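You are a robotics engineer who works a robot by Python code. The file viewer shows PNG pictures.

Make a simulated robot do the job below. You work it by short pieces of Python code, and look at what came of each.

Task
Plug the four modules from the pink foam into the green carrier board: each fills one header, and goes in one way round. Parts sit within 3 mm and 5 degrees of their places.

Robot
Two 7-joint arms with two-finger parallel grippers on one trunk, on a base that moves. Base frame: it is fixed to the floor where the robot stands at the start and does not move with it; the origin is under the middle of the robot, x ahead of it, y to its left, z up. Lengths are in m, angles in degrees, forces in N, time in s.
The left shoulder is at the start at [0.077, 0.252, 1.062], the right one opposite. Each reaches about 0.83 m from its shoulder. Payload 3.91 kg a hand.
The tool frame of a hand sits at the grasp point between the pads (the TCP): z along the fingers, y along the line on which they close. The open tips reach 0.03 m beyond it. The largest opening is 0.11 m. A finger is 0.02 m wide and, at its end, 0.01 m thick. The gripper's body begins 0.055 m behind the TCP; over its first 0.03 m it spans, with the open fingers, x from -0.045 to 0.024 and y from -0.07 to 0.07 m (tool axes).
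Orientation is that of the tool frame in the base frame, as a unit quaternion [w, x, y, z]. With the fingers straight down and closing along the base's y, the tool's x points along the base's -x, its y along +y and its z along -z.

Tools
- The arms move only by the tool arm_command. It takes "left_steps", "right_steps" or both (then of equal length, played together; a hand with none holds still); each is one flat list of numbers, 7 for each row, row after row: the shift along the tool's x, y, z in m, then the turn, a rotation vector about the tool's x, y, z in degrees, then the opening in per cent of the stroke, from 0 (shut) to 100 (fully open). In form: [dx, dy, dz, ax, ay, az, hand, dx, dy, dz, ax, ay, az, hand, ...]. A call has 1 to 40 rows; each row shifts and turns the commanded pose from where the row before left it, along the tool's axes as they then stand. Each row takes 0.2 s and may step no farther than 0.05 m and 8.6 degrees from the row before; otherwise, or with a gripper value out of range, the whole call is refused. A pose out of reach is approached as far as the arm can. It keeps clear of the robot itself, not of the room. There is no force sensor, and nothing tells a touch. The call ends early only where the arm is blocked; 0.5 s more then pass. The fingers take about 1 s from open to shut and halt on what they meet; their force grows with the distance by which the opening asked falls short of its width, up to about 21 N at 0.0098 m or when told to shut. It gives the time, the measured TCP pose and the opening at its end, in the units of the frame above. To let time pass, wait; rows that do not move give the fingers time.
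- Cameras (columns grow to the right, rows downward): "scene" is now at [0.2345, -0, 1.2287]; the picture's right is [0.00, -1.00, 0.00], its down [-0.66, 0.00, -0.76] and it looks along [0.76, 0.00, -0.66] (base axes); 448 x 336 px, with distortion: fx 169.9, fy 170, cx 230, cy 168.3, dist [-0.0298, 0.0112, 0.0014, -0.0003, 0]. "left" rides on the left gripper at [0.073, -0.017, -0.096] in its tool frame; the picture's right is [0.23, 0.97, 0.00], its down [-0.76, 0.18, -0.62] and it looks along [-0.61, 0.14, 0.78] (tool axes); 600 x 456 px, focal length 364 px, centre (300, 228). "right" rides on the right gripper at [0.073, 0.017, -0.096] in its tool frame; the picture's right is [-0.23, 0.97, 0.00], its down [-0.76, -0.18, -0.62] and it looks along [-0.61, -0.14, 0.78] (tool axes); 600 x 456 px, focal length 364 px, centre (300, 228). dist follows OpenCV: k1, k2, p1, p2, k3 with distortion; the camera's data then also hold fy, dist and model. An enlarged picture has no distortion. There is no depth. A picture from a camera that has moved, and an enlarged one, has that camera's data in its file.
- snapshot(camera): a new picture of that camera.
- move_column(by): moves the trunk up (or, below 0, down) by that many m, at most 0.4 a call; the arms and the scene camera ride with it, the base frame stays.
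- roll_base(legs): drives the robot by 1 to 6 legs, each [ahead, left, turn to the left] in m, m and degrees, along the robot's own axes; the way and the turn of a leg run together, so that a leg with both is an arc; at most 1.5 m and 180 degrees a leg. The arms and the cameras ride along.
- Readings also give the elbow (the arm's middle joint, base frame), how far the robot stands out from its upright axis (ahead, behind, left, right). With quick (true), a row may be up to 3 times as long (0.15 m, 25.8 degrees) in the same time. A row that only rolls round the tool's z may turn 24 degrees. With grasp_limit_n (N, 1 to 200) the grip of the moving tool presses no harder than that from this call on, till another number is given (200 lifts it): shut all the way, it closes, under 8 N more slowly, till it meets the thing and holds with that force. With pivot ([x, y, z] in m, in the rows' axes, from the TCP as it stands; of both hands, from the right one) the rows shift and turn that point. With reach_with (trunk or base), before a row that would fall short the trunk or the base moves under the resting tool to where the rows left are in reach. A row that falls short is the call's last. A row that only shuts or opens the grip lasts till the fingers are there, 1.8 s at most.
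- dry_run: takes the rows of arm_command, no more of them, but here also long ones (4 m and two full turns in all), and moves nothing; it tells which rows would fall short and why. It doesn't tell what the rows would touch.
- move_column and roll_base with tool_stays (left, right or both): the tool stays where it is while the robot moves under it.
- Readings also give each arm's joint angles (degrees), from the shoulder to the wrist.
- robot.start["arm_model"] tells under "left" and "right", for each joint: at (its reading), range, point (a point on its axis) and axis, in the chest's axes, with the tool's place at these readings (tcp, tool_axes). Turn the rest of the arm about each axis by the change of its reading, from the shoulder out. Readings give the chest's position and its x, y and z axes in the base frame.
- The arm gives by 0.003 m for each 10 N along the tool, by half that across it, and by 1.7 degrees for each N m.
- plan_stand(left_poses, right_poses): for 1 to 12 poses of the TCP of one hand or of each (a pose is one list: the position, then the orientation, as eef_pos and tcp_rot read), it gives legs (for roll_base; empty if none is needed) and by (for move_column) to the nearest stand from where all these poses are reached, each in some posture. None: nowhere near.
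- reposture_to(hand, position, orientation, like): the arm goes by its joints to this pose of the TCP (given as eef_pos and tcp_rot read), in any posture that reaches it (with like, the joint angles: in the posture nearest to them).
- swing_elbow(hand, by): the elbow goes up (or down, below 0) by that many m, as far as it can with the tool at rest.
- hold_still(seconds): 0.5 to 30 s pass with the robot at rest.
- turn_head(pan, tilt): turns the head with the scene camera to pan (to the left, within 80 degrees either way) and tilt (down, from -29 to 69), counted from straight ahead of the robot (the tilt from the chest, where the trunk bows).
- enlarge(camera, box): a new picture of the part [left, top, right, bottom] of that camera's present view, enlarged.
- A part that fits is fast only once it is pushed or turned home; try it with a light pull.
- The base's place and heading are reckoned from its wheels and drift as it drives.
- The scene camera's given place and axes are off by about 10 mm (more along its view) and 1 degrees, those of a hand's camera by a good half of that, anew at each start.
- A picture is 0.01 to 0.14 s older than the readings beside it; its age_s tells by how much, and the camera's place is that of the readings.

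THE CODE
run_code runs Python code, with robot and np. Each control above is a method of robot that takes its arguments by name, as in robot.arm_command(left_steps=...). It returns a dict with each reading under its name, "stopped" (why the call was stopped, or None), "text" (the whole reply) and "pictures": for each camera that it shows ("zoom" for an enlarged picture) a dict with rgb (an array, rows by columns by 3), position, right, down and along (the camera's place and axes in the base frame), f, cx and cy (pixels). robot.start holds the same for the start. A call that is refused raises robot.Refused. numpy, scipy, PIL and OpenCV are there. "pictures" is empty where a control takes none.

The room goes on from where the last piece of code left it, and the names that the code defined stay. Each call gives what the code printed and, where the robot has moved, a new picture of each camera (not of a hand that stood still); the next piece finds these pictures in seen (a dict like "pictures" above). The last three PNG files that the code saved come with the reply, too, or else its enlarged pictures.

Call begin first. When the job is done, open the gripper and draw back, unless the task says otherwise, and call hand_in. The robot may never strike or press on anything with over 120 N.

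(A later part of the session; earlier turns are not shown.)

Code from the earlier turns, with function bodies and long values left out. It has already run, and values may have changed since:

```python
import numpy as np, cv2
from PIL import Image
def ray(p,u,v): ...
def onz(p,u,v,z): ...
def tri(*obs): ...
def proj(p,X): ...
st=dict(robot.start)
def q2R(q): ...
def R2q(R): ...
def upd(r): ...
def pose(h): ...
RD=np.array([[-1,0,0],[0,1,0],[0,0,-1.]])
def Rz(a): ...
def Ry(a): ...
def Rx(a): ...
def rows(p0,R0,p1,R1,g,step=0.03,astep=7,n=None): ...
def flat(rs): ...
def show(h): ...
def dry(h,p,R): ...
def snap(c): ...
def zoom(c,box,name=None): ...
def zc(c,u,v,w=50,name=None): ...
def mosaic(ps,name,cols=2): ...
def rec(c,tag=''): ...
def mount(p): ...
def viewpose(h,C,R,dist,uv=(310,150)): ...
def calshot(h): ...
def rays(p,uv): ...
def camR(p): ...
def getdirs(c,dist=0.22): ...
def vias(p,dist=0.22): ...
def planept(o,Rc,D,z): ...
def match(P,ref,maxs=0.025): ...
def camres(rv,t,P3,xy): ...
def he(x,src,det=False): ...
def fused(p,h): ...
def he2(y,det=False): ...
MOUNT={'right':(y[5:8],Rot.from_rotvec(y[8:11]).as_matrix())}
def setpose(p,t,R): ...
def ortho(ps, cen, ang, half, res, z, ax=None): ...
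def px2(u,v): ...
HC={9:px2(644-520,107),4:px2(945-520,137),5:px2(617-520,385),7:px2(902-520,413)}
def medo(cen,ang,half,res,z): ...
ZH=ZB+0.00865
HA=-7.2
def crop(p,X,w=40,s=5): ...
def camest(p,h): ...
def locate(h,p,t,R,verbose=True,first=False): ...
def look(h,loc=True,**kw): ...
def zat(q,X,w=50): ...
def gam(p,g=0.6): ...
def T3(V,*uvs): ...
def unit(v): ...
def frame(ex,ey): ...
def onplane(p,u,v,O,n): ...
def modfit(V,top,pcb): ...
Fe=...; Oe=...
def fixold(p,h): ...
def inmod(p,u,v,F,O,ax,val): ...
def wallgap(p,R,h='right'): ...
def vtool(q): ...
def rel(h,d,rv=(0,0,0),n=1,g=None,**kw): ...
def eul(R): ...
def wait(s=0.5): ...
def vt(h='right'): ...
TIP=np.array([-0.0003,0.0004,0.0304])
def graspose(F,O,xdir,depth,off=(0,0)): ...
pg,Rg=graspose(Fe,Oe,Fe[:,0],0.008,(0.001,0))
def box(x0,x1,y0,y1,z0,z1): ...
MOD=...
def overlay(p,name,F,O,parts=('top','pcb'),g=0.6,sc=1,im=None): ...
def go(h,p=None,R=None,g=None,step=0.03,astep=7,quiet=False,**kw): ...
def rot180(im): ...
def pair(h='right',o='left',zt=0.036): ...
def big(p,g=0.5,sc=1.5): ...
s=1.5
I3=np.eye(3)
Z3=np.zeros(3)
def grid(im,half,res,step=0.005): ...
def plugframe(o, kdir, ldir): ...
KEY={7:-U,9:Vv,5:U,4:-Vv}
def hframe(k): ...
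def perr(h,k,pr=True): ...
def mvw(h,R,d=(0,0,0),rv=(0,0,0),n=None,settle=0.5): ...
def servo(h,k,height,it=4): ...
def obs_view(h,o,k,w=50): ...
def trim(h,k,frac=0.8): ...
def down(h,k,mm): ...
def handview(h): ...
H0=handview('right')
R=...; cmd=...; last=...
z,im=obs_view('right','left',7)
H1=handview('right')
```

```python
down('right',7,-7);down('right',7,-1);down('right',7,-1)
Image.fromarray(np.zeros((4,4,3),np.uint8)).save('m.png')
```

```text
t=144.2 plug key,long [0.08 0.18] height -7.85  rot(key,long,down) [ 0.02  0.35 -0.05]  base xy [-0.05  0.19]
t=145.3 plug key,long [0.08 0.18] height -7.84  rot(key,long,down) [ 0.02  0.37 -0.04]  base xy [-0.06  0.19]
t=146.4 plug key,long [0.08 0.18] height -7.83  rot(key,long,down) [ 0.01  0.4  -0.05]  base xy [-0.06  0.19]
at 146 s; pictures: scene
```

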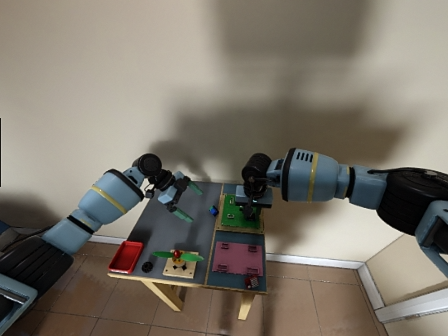

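```python
down('right',7,1)
rel('right',[0,0,0],g=36);wait();perr('right',7)
t,R=vt('right');mvw('right',R,[0,0,0.05])
qo=look('left');z=zat(qo,np.r_[HC[7],ZH+0.004])
def modpose(name,k):
    y=-KEY[k];zz=np.array([0,0,1.]);F=np.c_[np.cross(y,zz),y,zz]
    pc=MOD[name]['pcb'];c=pc.mean(0);c[2]=pc[:,2].min()
    return F,np.r_[HC[k],ZH]-F@c
q=look('right');z2=zat(q,np.r_[HC[7],ZH+0.004],70)
F,O=modpose('blue',7)
mosaic([rot180(overlay(z,'blue',F,O,sc=1.5)),overlay(z2,'blue',F,O,sc=1.5)],'m.png')
go('right',[0.45,-0.08,0.94],Rz(-60)@RD,g=20.5)
dry('right',pg-Rg[:,2]*0.06+[0,0,0.02],Rg)
```

```text
t=147.4 plug key,long [0.08 0.18] height -7.82  rot(key,long,down) [ 0.02  0.4  -0.04]  base xy [-0.06  0.19]
t=148.5 plug key,long [0.04 0.12] height -7.76  rot(key,long,down) [ 0.52  0.33 -0.04]  base xy [-0.02  0.12]
left located n=57/69 rms=0.037px dt(mm) [-0.47 -0.28 -0.11] dr [0.05 0.01 0.  ]
right located n=138/164 rms=0.017px dt(mm) [-0.46  0.69  0.27] dr [0.02 0.03 0.03]
right t 152.3 pos [ 0.4508 -0.0788  0.9416] rot(vs down) [-59.84   0.16   0.04] open 0.0229 J [102.1, 26.4, -91.8, 103.2, -97.9, 86.4, -42.9] stopped None
right hand would fall short: row 5 (row 5: joint 4 at its end (1 is at the shoulder); short by 0.037 m and 8.0 degrees; the last pose is in reach with the trunk moved by 0.05 m; with reach_with the robot looks for a place from which the rows are in reach)
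at 152 s; pictures: scene, right, m.png
```

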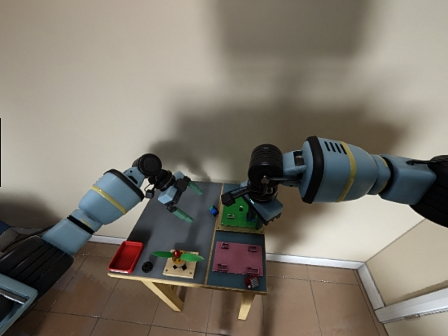

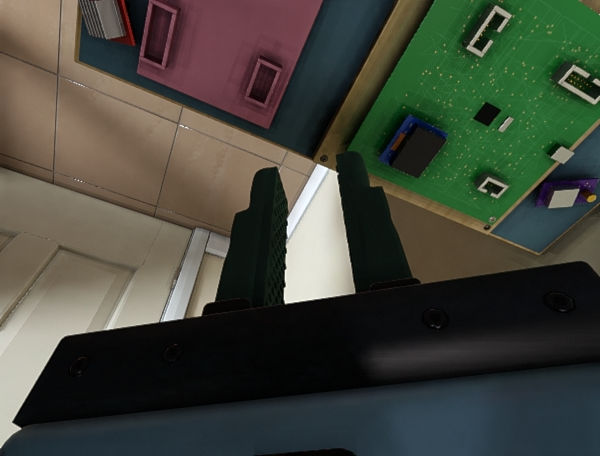

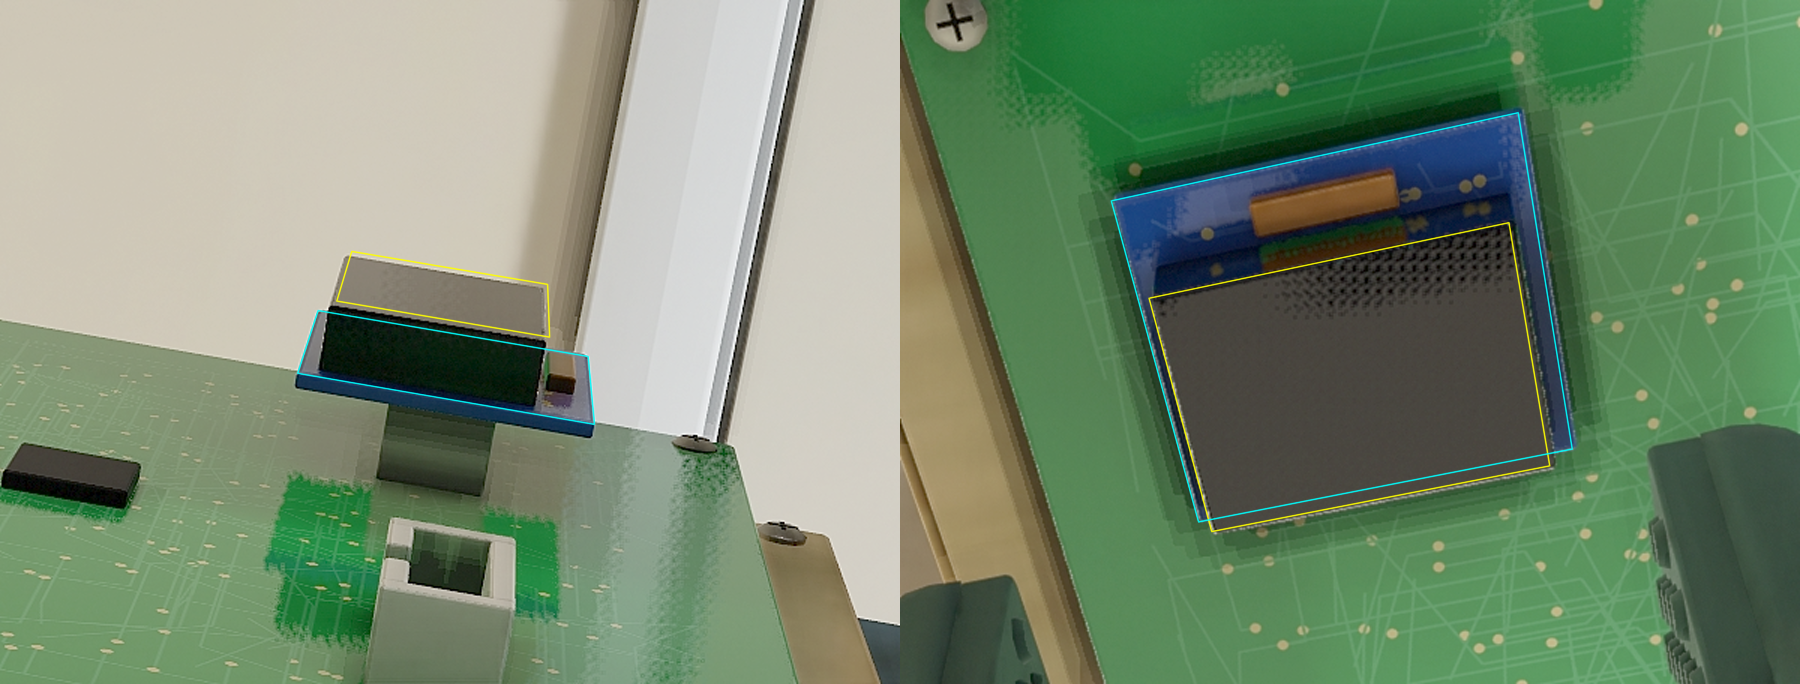

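```python
go('right',pg+[0.03,0,0.06],Rz(-72)@Rx(25)@RD)
go('right',pg-Rg[:,2]*0.025+[0.005,0,0.01],Rg)
go('right',pg-Rg[:,2]*0.022,Rg);wait()
q=look('right');z=zat(q,Oe+Fe@[0.005,0,-0.005],90);Image.fromarray(overlay(z,'red',Fe,Oe,sc=1.5)).save('m.png');Ez=z;Eq=q
t,R=vtool(q);print('tip in module',Fe.T@(t+R@TIP-Oe),eul(R),eul(Rg))
```

```text
right t 153.7 pos [ 0.3388 -0.0751  0.8962] rot(vs down) [-72.3    0.15  25.07] open 0.0229 J [91.1, 31.5, -101.4, 136.4, -141.4, 87.4, 0.5] stopped None
right t 154.7 pos [ 0.3009 -0.0785  0.8683] rot(vs down) [-72.52  -0.71  35.91] open 0.0229 J [92.7, 26.1, -120.4, 141.0, -163.8, 91.3, 17.5] stopped None
right t 155.4 pos [ 0.2971 -0.0765  0.8547] rot(vs down) [-72.45  -0.25  36.16] open 0.0229 J [99.7, 20.2, -129.6, 139.9, -163.8, 88.0, 28.1] stopped None
right located n=96/110 rms=0.016px dt(mm) [ 0.19 -0.28  0.35] dr [-0.02  0.01  0.04]
tip in module [ 0.0019 -0.0008  0.0136] [-72.39  -0.21  35.97] [-72.51  -0.48  36.1 ]
at 156 s; pictures: scene, right, m.png
```

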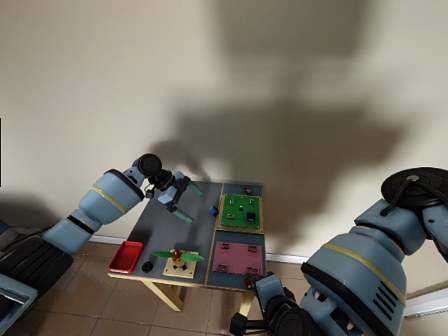

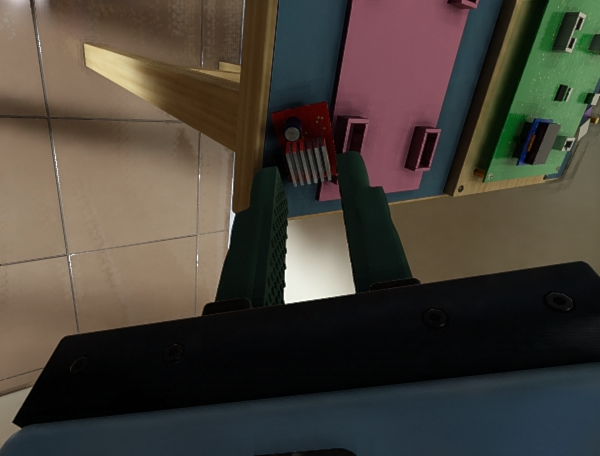

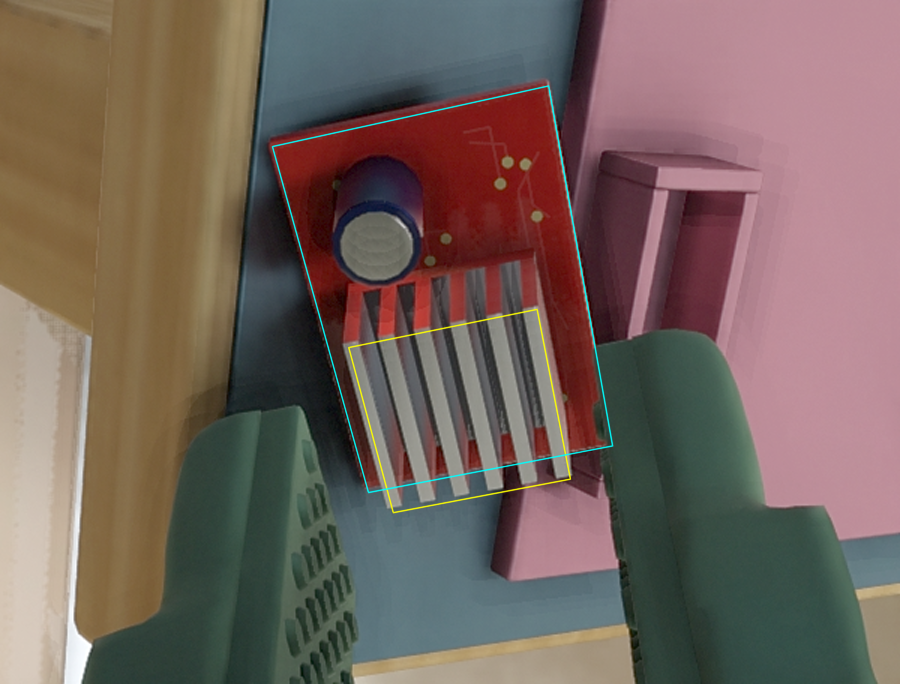

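```python
dw=Fe@(np.array([0.001,-0.0002,0.001])-np.array([0.0019,-0.0008,0.0136]))
dry('right',pg,Rg)
t,R=vt('right');mvw('right',R,dw,n=4);show('right')
t,R=vt('right');cur=Fe.T@(t+R@TIP-Oe);print(cur,eul(R))
mvw('right',R,Fe@(np.array([0.001,-0.0002,-0.0075])-cur),n=4);show('right')
q=look('right');z=zat(q,Oe+Fe@[0.005,0,-0.005],90);Image.fromarray(overlay(z,'red',Fe,Oe,sc=1.5)).save('m.png')
t,R=vtool(q);print('tip in module',Fe.T@(t+R@TIP-Oe),eul(R),st['right_elbow'])
```

```text
every row is in reach
right t 157.5 pos [ 0.3041 -0.077   0.8453] rot(vs down) [-72.44  -0.16  36.04] open 0.0229 J [101.9, 18.1, -132.6, 137.6, -163.7, 85.0, 31.1] stopped None
[ 0.0008 -0.0005  0.0014] [-72.42  -0.22  35.97]
right t 159.1 pos [ 0.3094 -0.0753  0.8388] rot(vs down) [-72.44  -0.16  36.04] open 0.0229 J [102.5, 16.8, -133.9, 135.9, -163.7, 83.4, 32.4] stopped None
right located n=63/76 rms=0.021px dt(mm) [ 0.32  0.75 -0.05] dr [-0.07  0.06  0.06]
tip in module [ 0.0016 -0.0003 -0.0069] [-72.39  -0.22  35.97] [0.3667, -0.3262, 1.134]
at 159 s; pictures: scene, right, m.png
```

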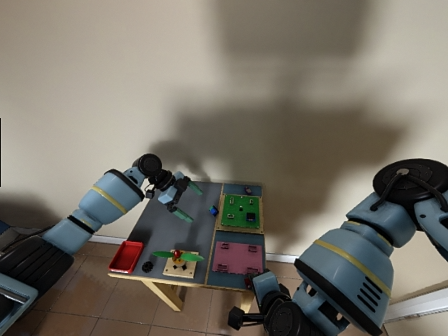

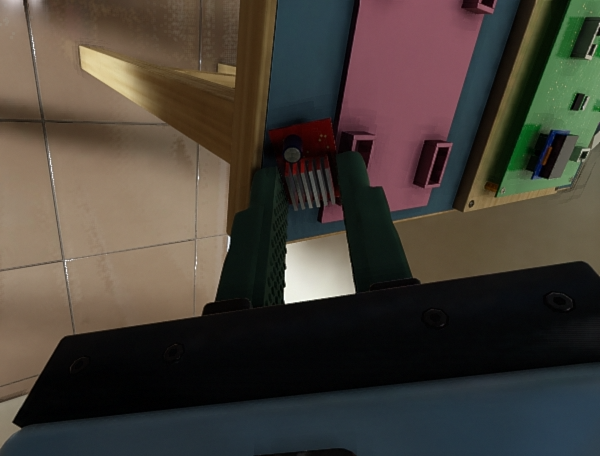

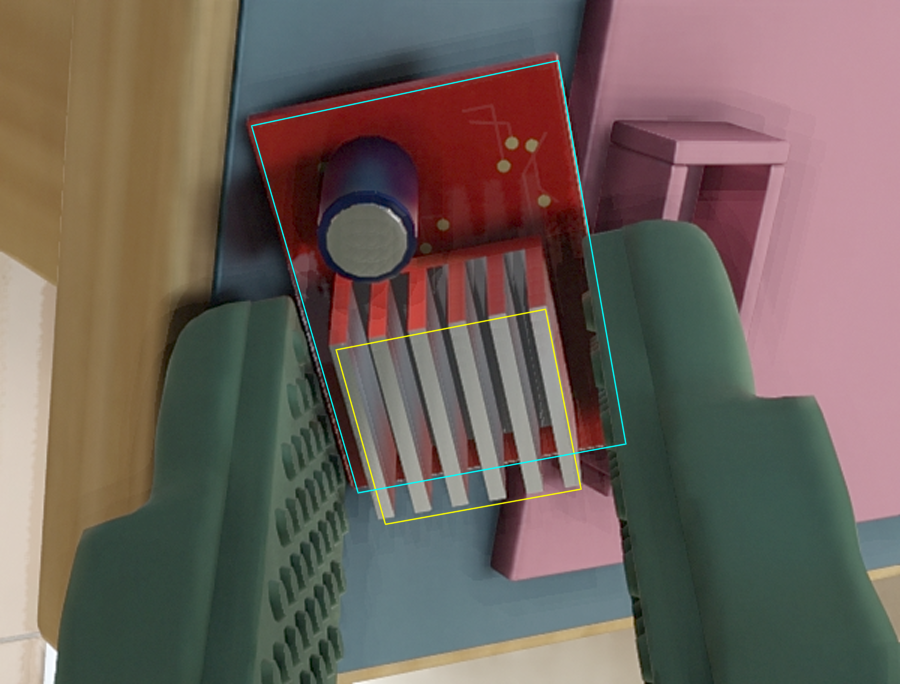

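```python
rel('right',[0,0,0.001]);wait()
rel('right',[0,0,0],g=0,grasp_limit_n=7);wait();show('right')
rel('right',[0,0,0],g=0,grasp_limit_n=200);wait();show('right')
z1=handview('right')
p,R=pose('right');mvw('right',R,[0,0,0.02],n=4);show('right')
z2=handview('right');mosaic([big(z1,0.6),big(z2,0.6)],'m.png')
```

```text
right t 161.3 pos [ 0.3101 -0.0742  0.8387] rot(vs down) [-72.44  -0.16  36.04] open 0.0177 J [102.9, 16.3, -134.5, 135.8, -163.7, 83.1, 33.2] stopped None
right t 162.5 pos [ 0.3101 -0.0742  0.8387] rot(vs down) [-72.44  -0.16  36.04] open 0.0169 J [102.9, 16.3, -134.5, 135.8, -163.7, 83.1, 33.2] stopped None
right t 164.2 pos [ 0.3082 -0.0737  0.8561] rot(vs down) [-72.44  -0.16  36.04] open 0.0169 J [105.1, 17.1, -132.7, 138.5, -161.2, 84.0, 32.5] stopped None
at 164 s; pictures: scene, right, m.png
```

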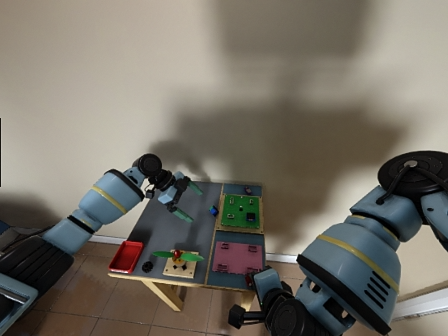

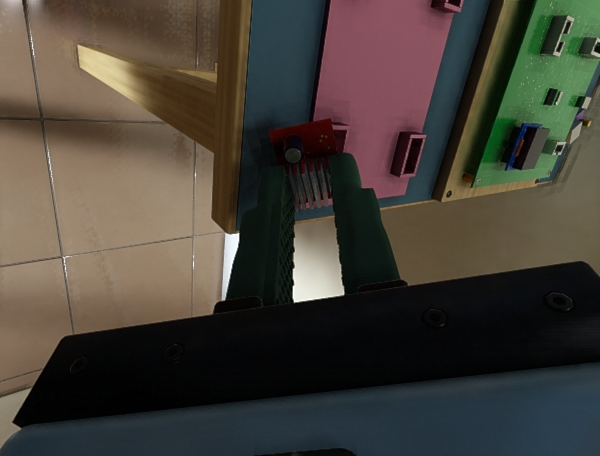

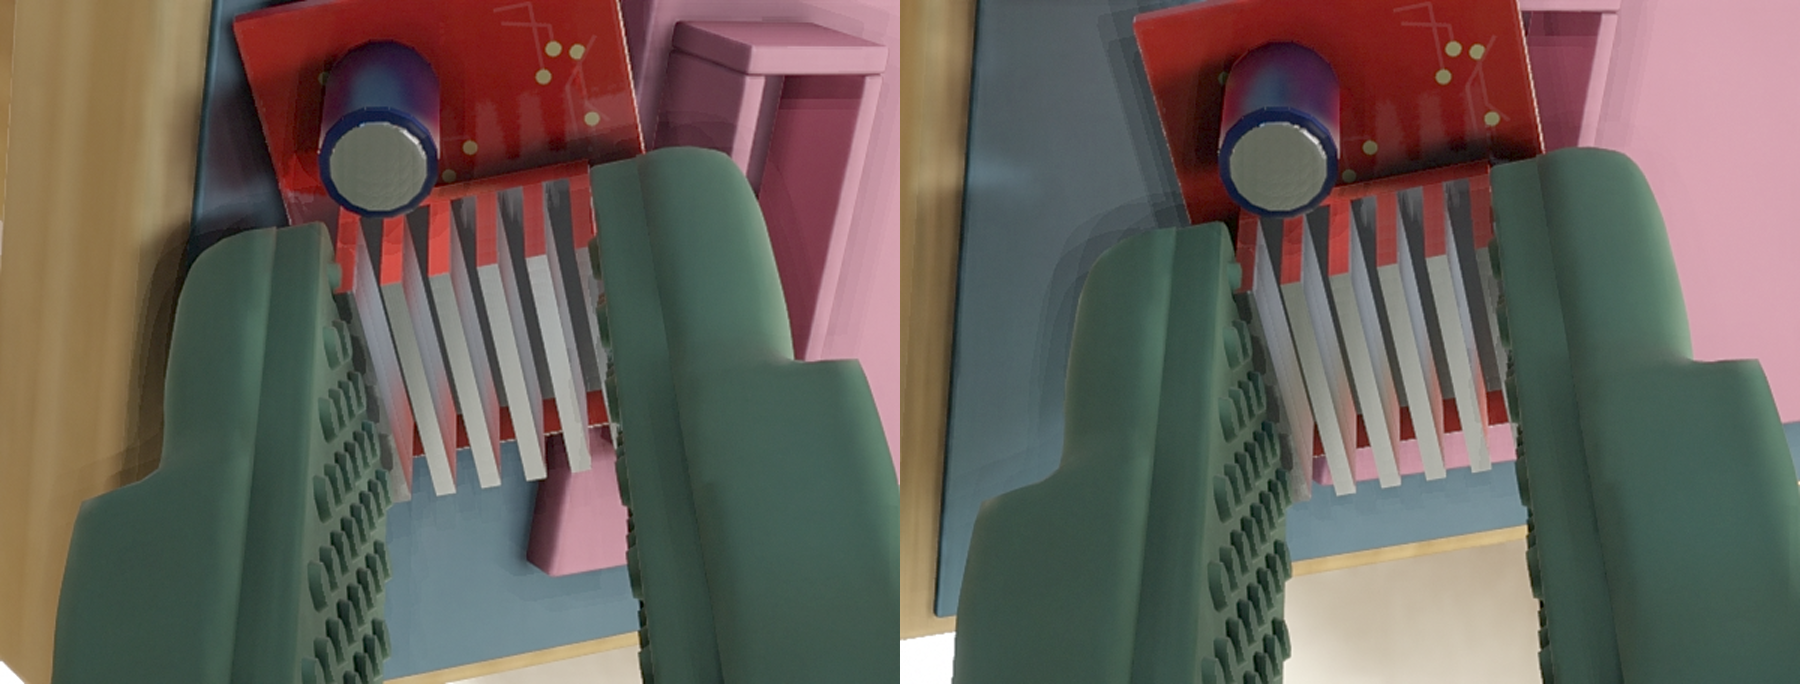

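```python
go('right',[0.35,-0.075,0.90],Rz(-72)@Rx(28)@RD)
go('right',[0.45,-0.06,0.94],Rz(-100)@RD)
go('right',[0.545,-0.045,0.922],Rz(-100)@RD);wait()
P1=pair(zt=0.04)
go('right',[0.545,-0.045,0.922],Rz(-10)@RD);wait()
P2=pair(zt=0.04)
def sides(P1,P2,x0,y0,zc_=0.038,half=(0.025,0.015),res=0.000055):
    a1=ortho(P1['to'],[x0,0],0,half,res,zc_,ax=(np.array([0,1,0]),np.array([0,0,1])))
    a2=ortho(P2['to'],[0,y0],0,half,res,zc_,ax=(np.array([1,0,0]),np.array([0,0,1])))
    return [grid(gam(a1,0.5),half,res),grid(gam(a2,0.5),half,res)]
mosaic([big(P1['zo']),big(P2['zo'])],'m.png')
P2['zh']=zat(P2['qh'],P2['t']+P2['R']@[0.008,0,0.03],75);P2['th']=setpose(P2['zh'],P2['R'].T@(P2['zh']['position']-P2['t']),P2['R'].T@camR(P2['zh']))
Image.fromarray(big(P2['zh'],0.6,2)).save('m2.png')
```

```text
right t 165.2 pos [ 0.3508 -0.0752  0.8997] rot(vs down) [-71.95   0.07  28.26] open 0.0169 J [117.1, 22.1, -126.3, 136.3, -140.7, 70.0, 21.3] stopped None
right t 166.7 pos [ 0.4505 -0.0615  0.9423] rot(vs down) [-99.82  -0.09  -0.07] open 0.0169 J [119.6, 19.4, -113.4, 101.1, -84.2, 68.6, -1.5] stopped None
right t 168.0 pos [ 0.5438 -0.0448  0.9213] rot(vs down) [-100.14    0.      0.  ] open 0.0169 J [113.8, 10.5, -112.1, 74.1, -80.1, 70.5, -18.6] stopped None
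right located n=131/164 rms=0.013px dt(mm) [ 0.19  1.18 -0.42] dr [-0.01  0.03  0.07]
left located n=49/62 rms=0.034px dt(mm) [-0.49 -0.32 -0.16] dr [0.05 0.02 0.01]
right t 171.4 pos [ 0.5465 -0.0434  0.9215] rot(vs down) [-9.98 -0.04 -0.46] open 0.0169 J [111.0, 10.8, -108.2, 73.0, -83.6, 73.5, -108.9] stopped None
right located n=110/136 rms=0.023px dt(mm) [-0.26  0.04 -0.37] dr [-0.01 -0.04  0.02]
left located n=42/51 rms=0.043px dt(mm) [ 0.3   0.05 -0.65] dr [0.04 0.04 0.01]
at 172 s; pictures: scene, right, m.png, m2.png
```

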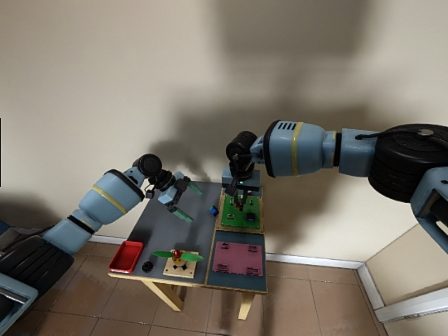

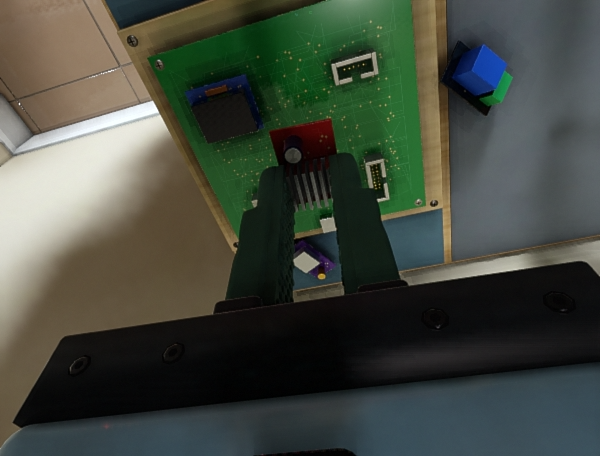

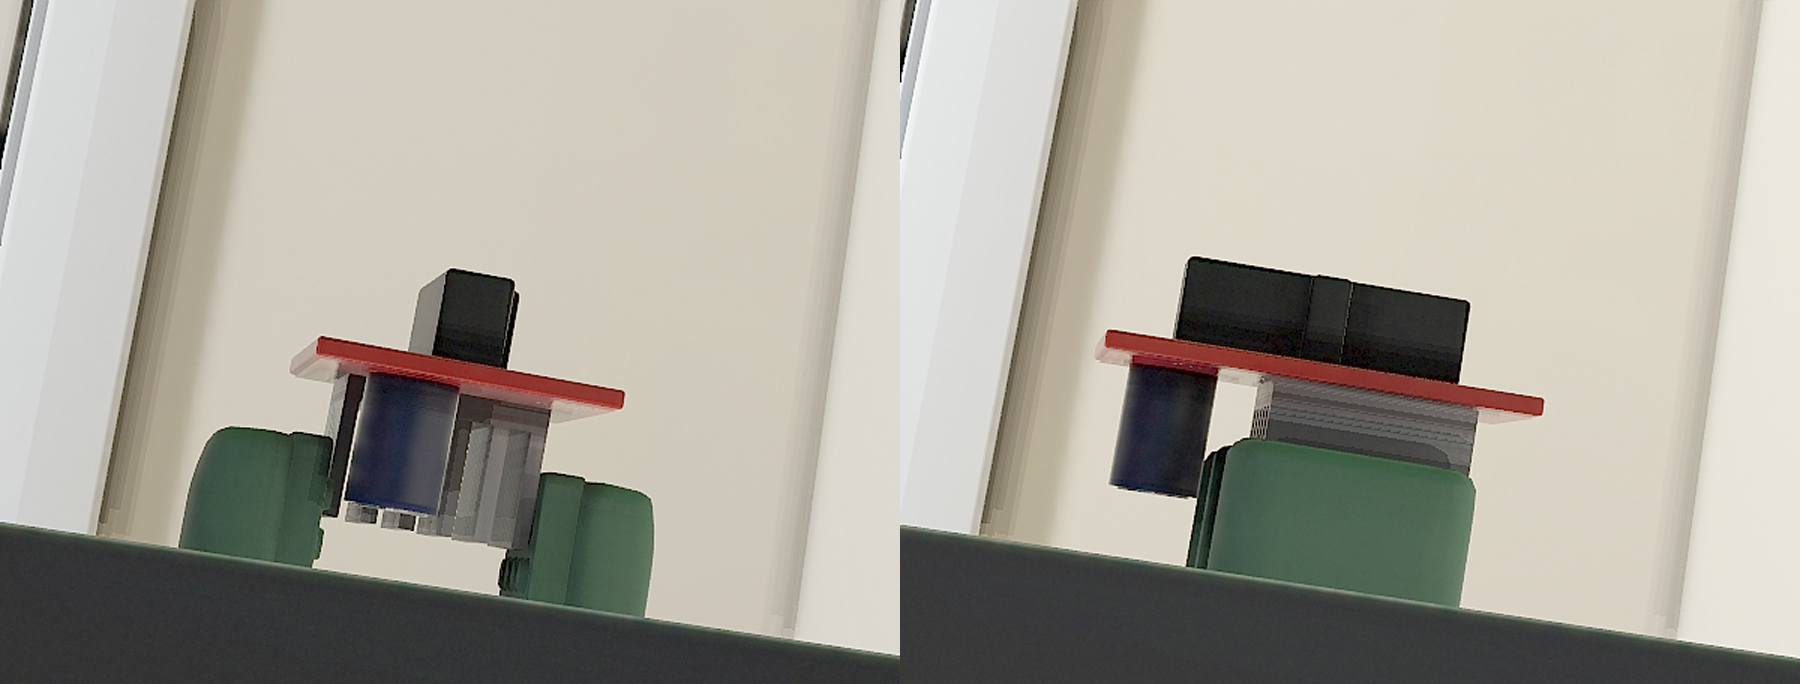

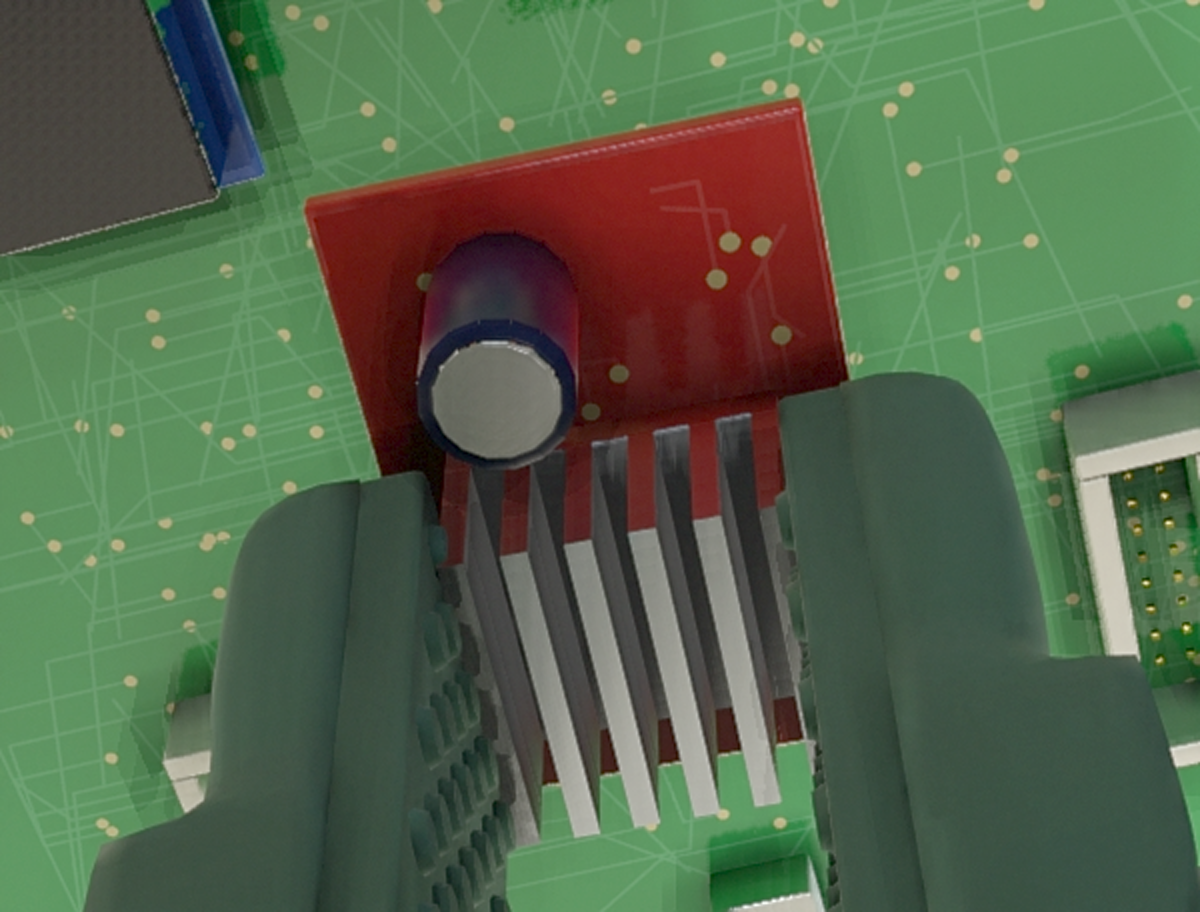

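```python
V=[P1['to'],P2['to']]
X=T3(V,(515/s,278/s),(289/s,256/s));Y=T3(V,(625/s,390/s),(207/s,329/s))
print(inmod(V[0],447/s,267/s,I3,Z3,0,X[0]),inmod(V[1],571/s,300/s,I3,Z3,1,X[1]),inmod(V[0],319/s,336/s,I3,Z3,0,Y[0]),inmod(V[1],645/s,398/s,I3,Z3,1,Y[1]))
print(inmod(P2['th'],306/2,199/2,I3,Z3,2,Y[2]),inmod(P2['th'],801/2,98/2,I3,Z3,2,Y[2]),inmod(P2['th'],803/2,108/2,I3,Z3,2,Y[2]-0.0016),inmod(P2['th'],847/2,378/2,I3,Z3,2,Y[2]-0.0016))
mosaic(sides(P1,P2,X[0],X[1]),'m.png');print(P1['qo']['t'],P2['qo']['t'])
```

```text
[0.016  0.0033 0.0452] [0.11 0.11]
[0.0222 0.0133 0.037 ] [0.06 0.06]
[16.01 -2.52 45.27] [-9.35  3.35 45.34] [ 22.17 -12.52  37.42] [-15.68  13.25  37.17]
[ 22.13 -12.38  37.05] [21.9  13.33 37.05] [22.03 13.35 35.45] [ 6.92 13.19 35.45]
[0.5688 0.2521 0.9021] [0.5687 0.2524 0.9018]
at 172 s; pictures: m.png
```

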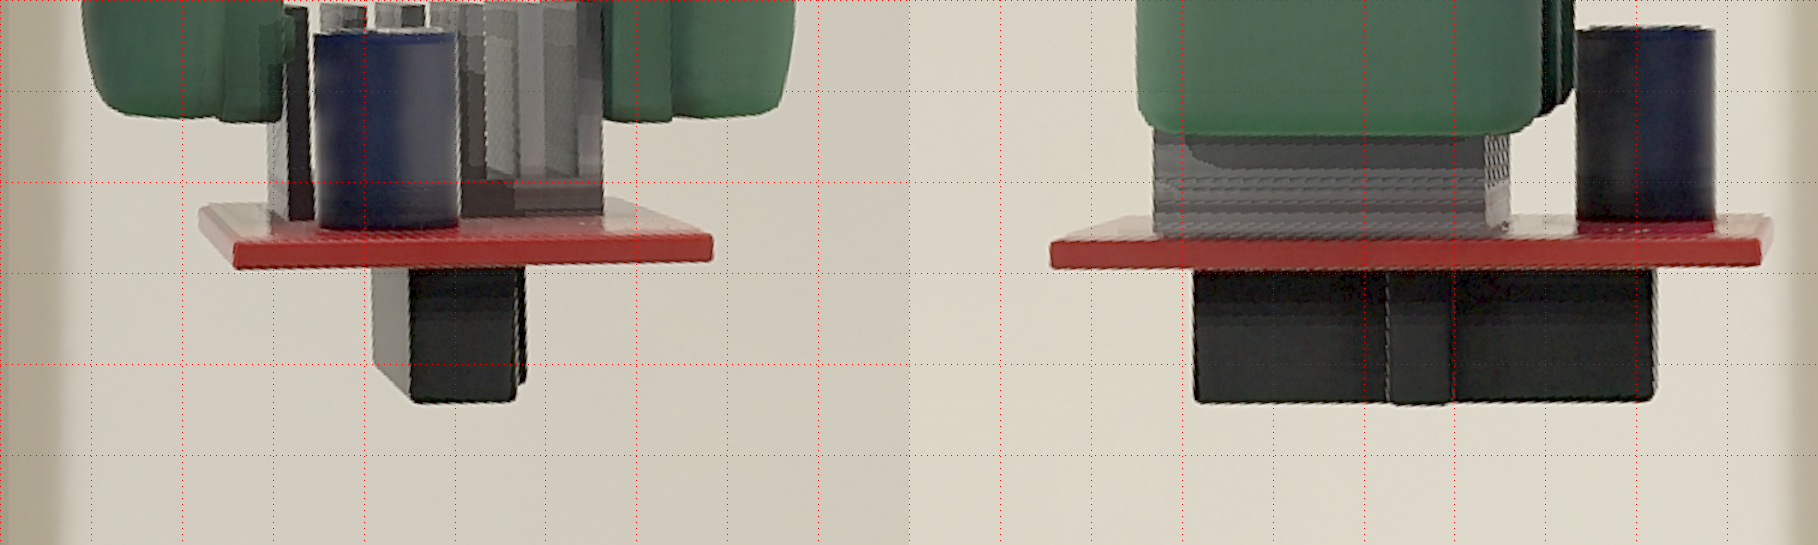

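```python
PL=plugframe([3.33,0.33,45.3],[-0.155,25.8,-0.37],[37.8,0.23,-0.12])
p=np.r_[HC[9],ZH+0.0453-0.02];dry('right',p,Rz(HA)@RD)
servo('right',9,0.02,1);servo('right',9,0.003);show('right')
z,im=obs_view('right','left',9);Image.fromarray(rot180(im)).save('m.png')
```

```text
every row is in reach
t=171.9 plug key,long [-31.83 -52.01] height 45.34  rot(key,long,down) [0.02 0.45 3.25]  base xy [-55.59 -25.06]
t=174.1 plug key,long [0.42 0.71] height 20.50  rot(key,long,down) [ 0.23  0.38 -0.06]  base xy [0.76 0.33]
t=174.1 plug key,long [0.42 0.71] height 20.50  rot(key,long,down) [ 0.23  0.38 -0.06]  base xy [0.76 0.33]
t=175.4 plug key,long [-0.13 -1.28] height 3.33  rot(key,long,down) [ 0.21 -0.12 -0.06]  base xy [-1.29  0.03]
t=176.3 plug key,long [ 0.13 -0.19] height 3.27  rot(key,long,down) [-0.29 -0.05 -0.07]  base xy [-0.18  0.15]
t=177.3 plug key,long [-0.01 -0.23] height 3.25  rot(key,long,down) [ 0.2  -0.12 -0.06]  base xy [-0.23  0.02]
t=178.1 plug key,long [ 0.09 -0.28] height 3.28  rot(key,long,down) [ 0.2  -0.11 -0.07]  base xy [-0.27  0.13]
right t 178.1 pos [ 0.6025 -0.0179  0.8794] rot(vs down) [-6.77 -0.05 -0.8 ] open 0.0169 J [102.9, -3.5, -107.1, 41.5, -82.6, 74.6, -128.1] stopped None
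at 178 s; pictures: scene, right, m.png
```

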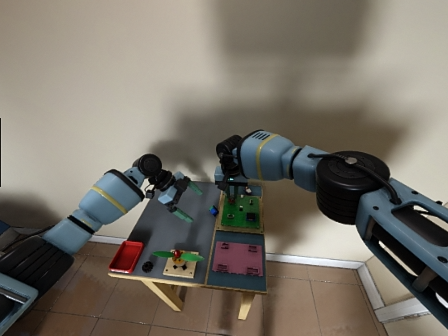

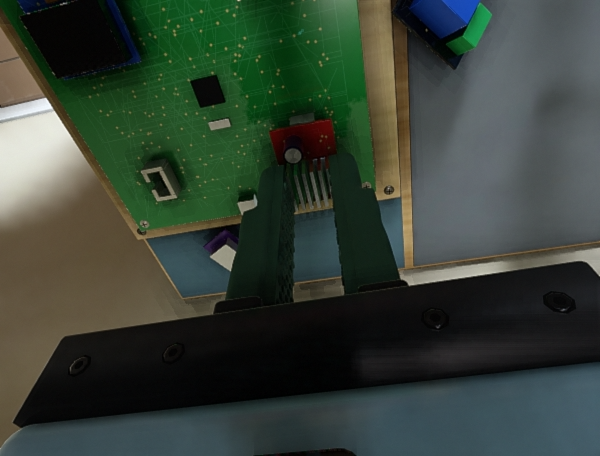

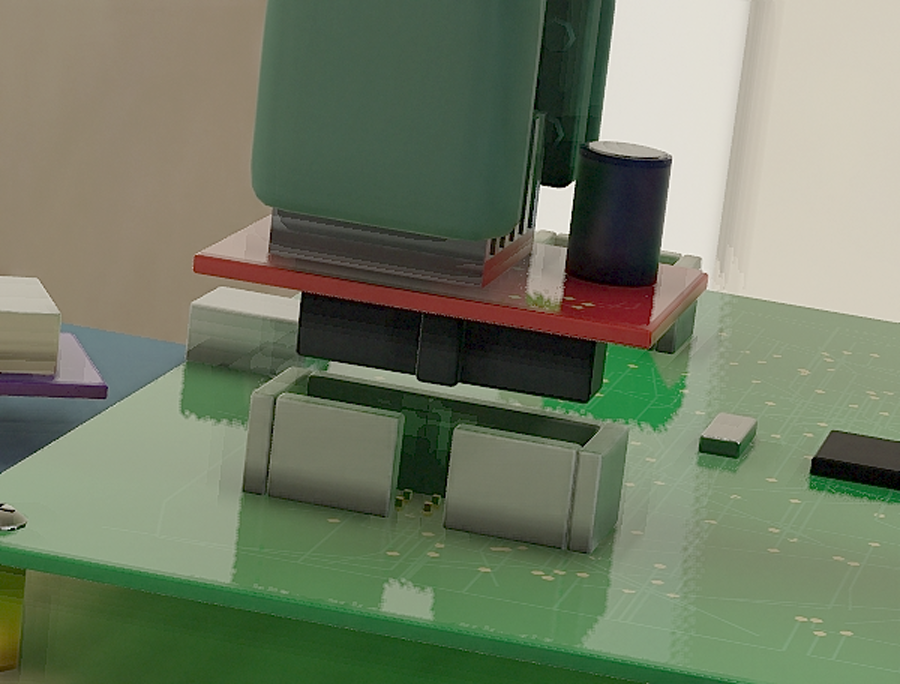

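```python
H0=handview('right')
t,R,d,rv=down('right',9,2);h0=d[2]*1000;cmd=h0
for i in range(3):
    if np.abs(hframe(9).T@d)[:2].max()>0.0004: print('off centre');break
    t,R,d,rv=down('right',9,1);cmd-=1
print('cmd',cmd)
z,im=obs_view('right','left',9);H1=handview('right')
mosaic([rot180(im),big((H0['rgb']//2+H1['rgb']//2),0.6)],'m.png')
```

```text
t=179.4 plug key,long [ 0.03 -0.37] height 1.09  rot(key,long,down) [ 0.21 -0.11 -0.07]  base xy [-0.36  0.08]
t=180.6 plug key,long [-0.2 -0.2] height 0.29  rot(key,long,down) [ 0.19 -0.15 -0.06]  base xy [-0.22 -0.18]
t=181.7 plug key,long [-0.21 -0.24] height -0.26  rot(key,long,down) [ 0.2  -0.14 -0.07]  base xy [-0.26 -0.17]
t=182.7 plug key,long [-0.21 -0.26] height -0.60  rot(key,long,down) [ 0.19 -0.12 -0.06]  base xy [-0.28 -0.18]
cmd -1.9081643376842568
at 183 s; pictures: scene, right, m.png
```

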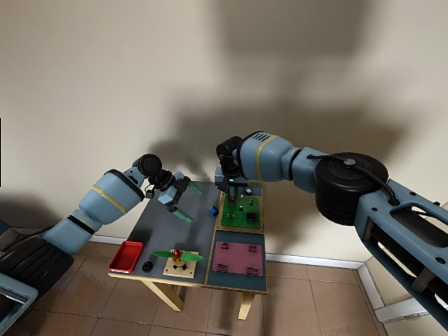

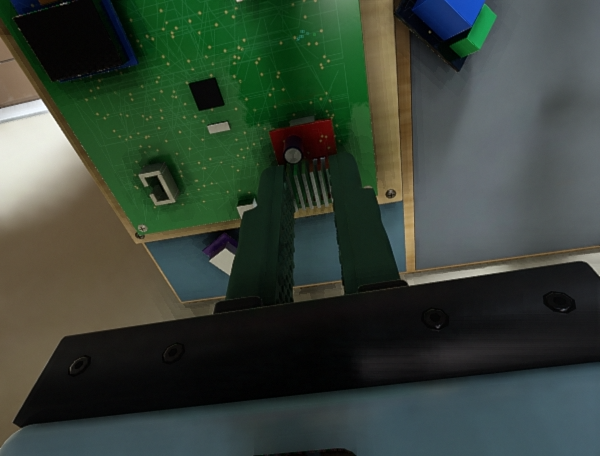

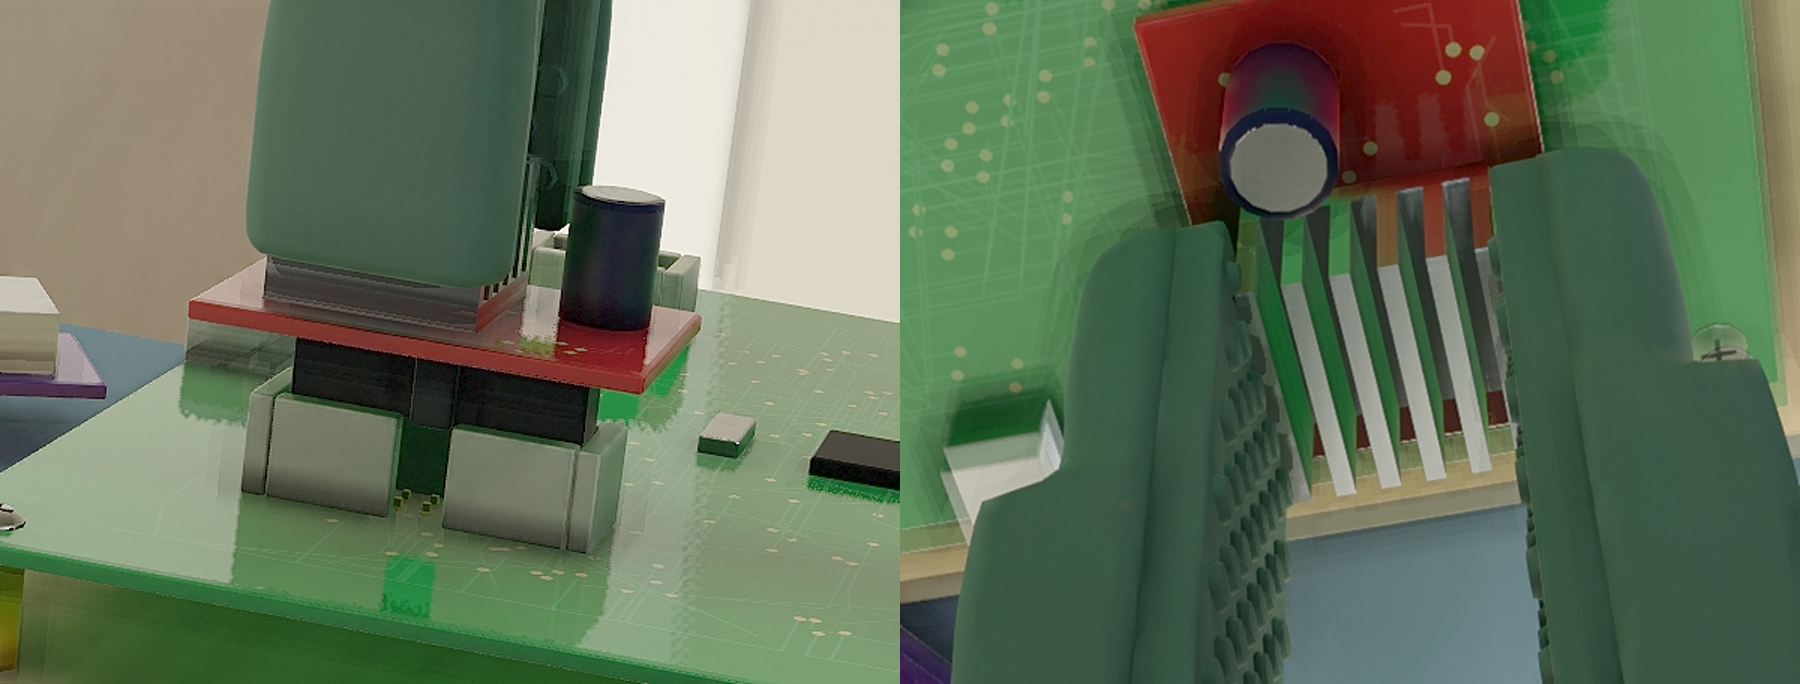

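```python
def push(h,k,cmd,last,cap=9,n=9):
    for i in range(n):
        t,R,d,rv=down(h,k,2);cmd-=2;hh=d[2]*1000;print('  cmd %.1f lag %.1f'%(cmd,hh-cmd))
        if hh-cmd>cap or (hh<-7.3 and last-hh<0.3) or (hh>-1.5 and hh-cmd>4): break
        last=hh
    return cmd,hh
cmd,hh=push('right',9,cmd,-0.6)
z,im=obs_view('right','left',9);H1=handview('right')
mosaic([rot180(im),big((H0['rgb']//2+H1['rgb']//2),0.6)],'m.png')
```

```text
t=183.9 plug key,long [-0.22  0.14] height -1.64  rot(key,long,down) [-0.17 -0.07 -0.01]  base xy [ 0.11 -0.23]
  cmd -3.9 lag 2.3
t=185.0 plug key,long [-0.2   0.22] height -2.24  rot(key,long,down) [-0.21 -0.06  0.01]  base xy [ 0.19 -0.23]
  cmd -5.9 lag 3.7
t=186.1 plug key,long [-0.2   0.23] height -3.28  rot(key,long,down) [-0.21 -0.06 -0.  ]  base xy [ 0.2  -0.23]
  cmd -7.9 lag 4.6
t=187.3 plug key,long [-0.19  0.25] height -3.86  rot(key,long,down) [-0.22 -0.07 -0.  ]  base xy [ 0.23 -0.23]
  cmd -9.9 lag 6.0
t=188.7 plug key,long [-0.2   0.25] height -6.82  rot(key,long,down) [-0.2  -0.05  0.01]  base xy [ 0.22 -0.23]
  cmd -11.9 lag 5.1
t=189.7 plug key,long [-0.18  0.26] height -7.87  rot(key,long,down) [-0.17 -0.06  0.03]  base xy [ 0.23 -0.21]
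  cmd -13.9 lag 6.0
t=190.9 plug key,long [-0.18  0.27] height -7.89  rot(key,long,down) [-0.17 -0.08  0.04]  base xy [ 0.24 -0.21]
  cmd -15.9 lag 8.0
at 191 s; pictures: scene, right, m.png
```

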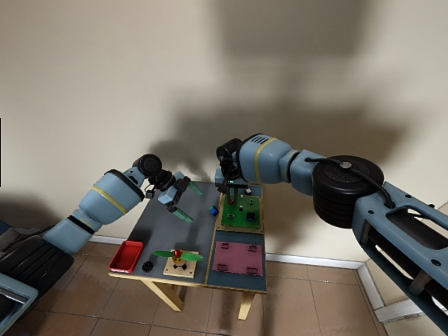

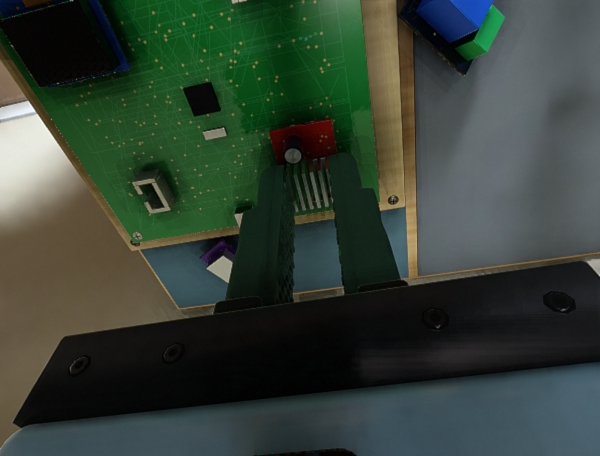

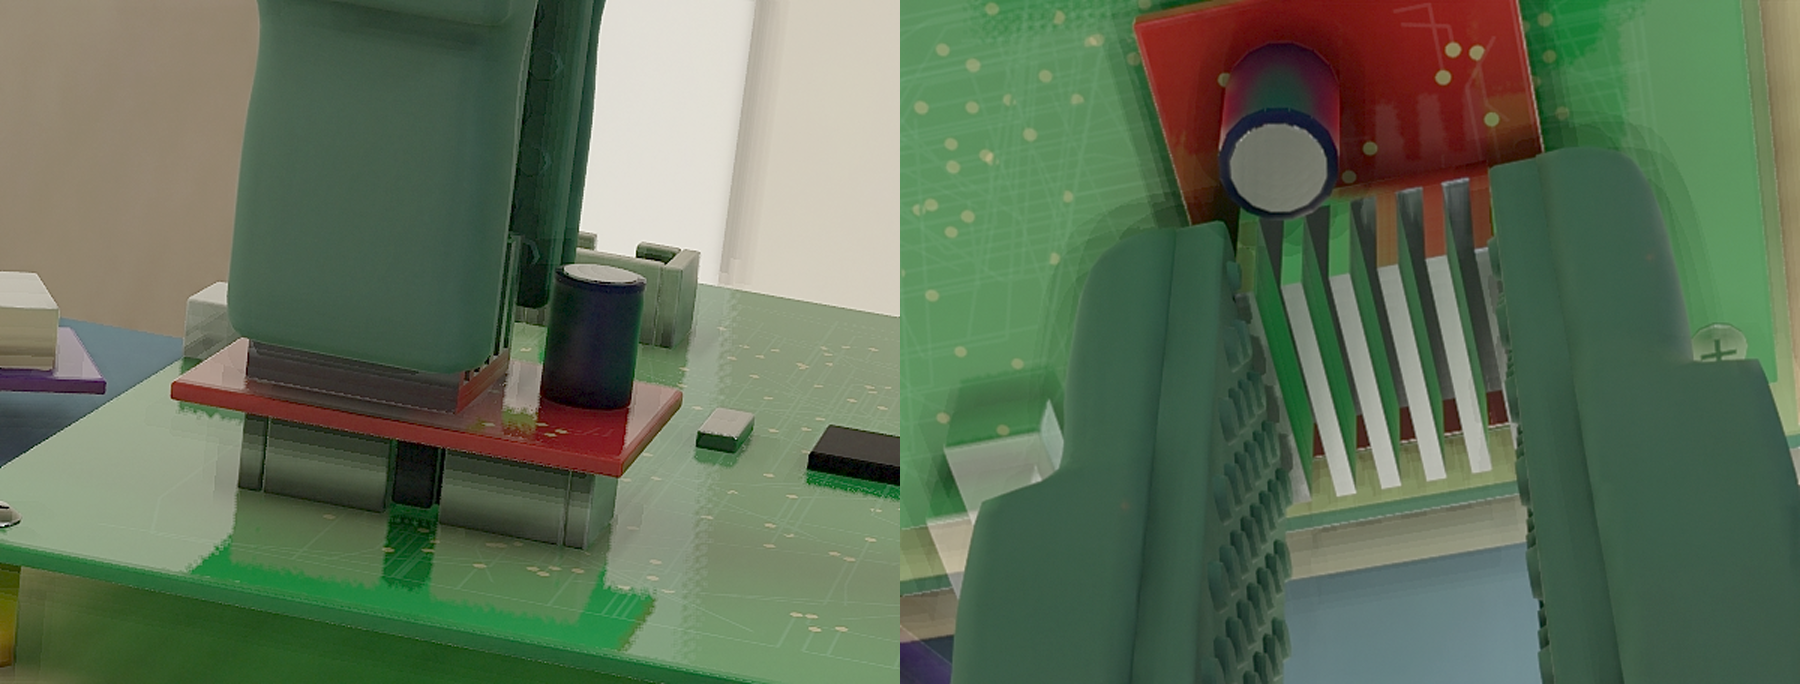

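```python
down('right',9,-8);t,R,d,rv=down('right',9,-1)
assert d[2]<-0.0076
down('right',9,1)
rel('right',[0,0,0],g=25);wait()
t,R=vt('right');mvw('right',R,[-0.005,0,0.05])
qo=look('left');z=zat(qo,np.r_[HC[9],ZH+0.004]);q=look('right');z2=zat(q,np.r_[HC[9],ZH+0.004],70)
F,O=modpose('red',9)
mosaic([rot180(overlay(z,'red',F,O,sc=1.5)),overlay(z2,'red',F,O,sc=1.5)],'m.png')
go('right',[0.52,-0.16,0.95],Rz(20)@RD,g=100)
Rr=Rz(52)@Ry(-38)@RD;pr=np.array([0.53,-0.235,0.85]);print(wallgap(pr,Rr),pr+Rr@MOUNT['right'][0]);dry('right',pr,Rr)
```

```text
t=193.1 plug key,long [-0.2   0.29] height -7.92  rot(key,long,down) [-0.17 -0.06 -0.01]  base xy [ 0.26 -0.23]
t=194.1 plug key,long [-0.2   0.29] height -7.90  rot(key,long,down) [-0.16 -0.06 -0.03]  base xy [ 0.26 -0.23]
t=195.2 plug key,long [-0.2   0.28] height -7.91  rot(key,long,down) [-0.17 -0.06 -0.02]  base xy [ 0.26 -0.23]
left located n=28/37 rms=0.041px dt(mm) [ 1.59 -0.1   0.24] dr [ 0.07 -0.   -0.09]
right located n=133/140 rms=0.019px dt(mm) [ 0.47 -0.15 -0.16] dr [-0.08  0.02 -0.04]
right t 200.1 pos [ 0.5185 -0.1608  0.9501] rot(vs down) [19.7  -0.28  0.3 ] open 0.11 J [115.2, 31.6, -108.2, 92.5, -85.8, 74.3, -140.2] stopped None
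(0.081, 0.814) [ 0.4408 -0.3276  0.8833]
right hand would fall short: row 7 (row 7: joint 7 at its end (1 is at the shoulder); short by 0.014 m and 6.0 degrees; another posture of the arm reaches the last pose; with reach_with the robot looks for a place from which the rows are in reach)
at 200 s; pictures: scene, right, m.png
```

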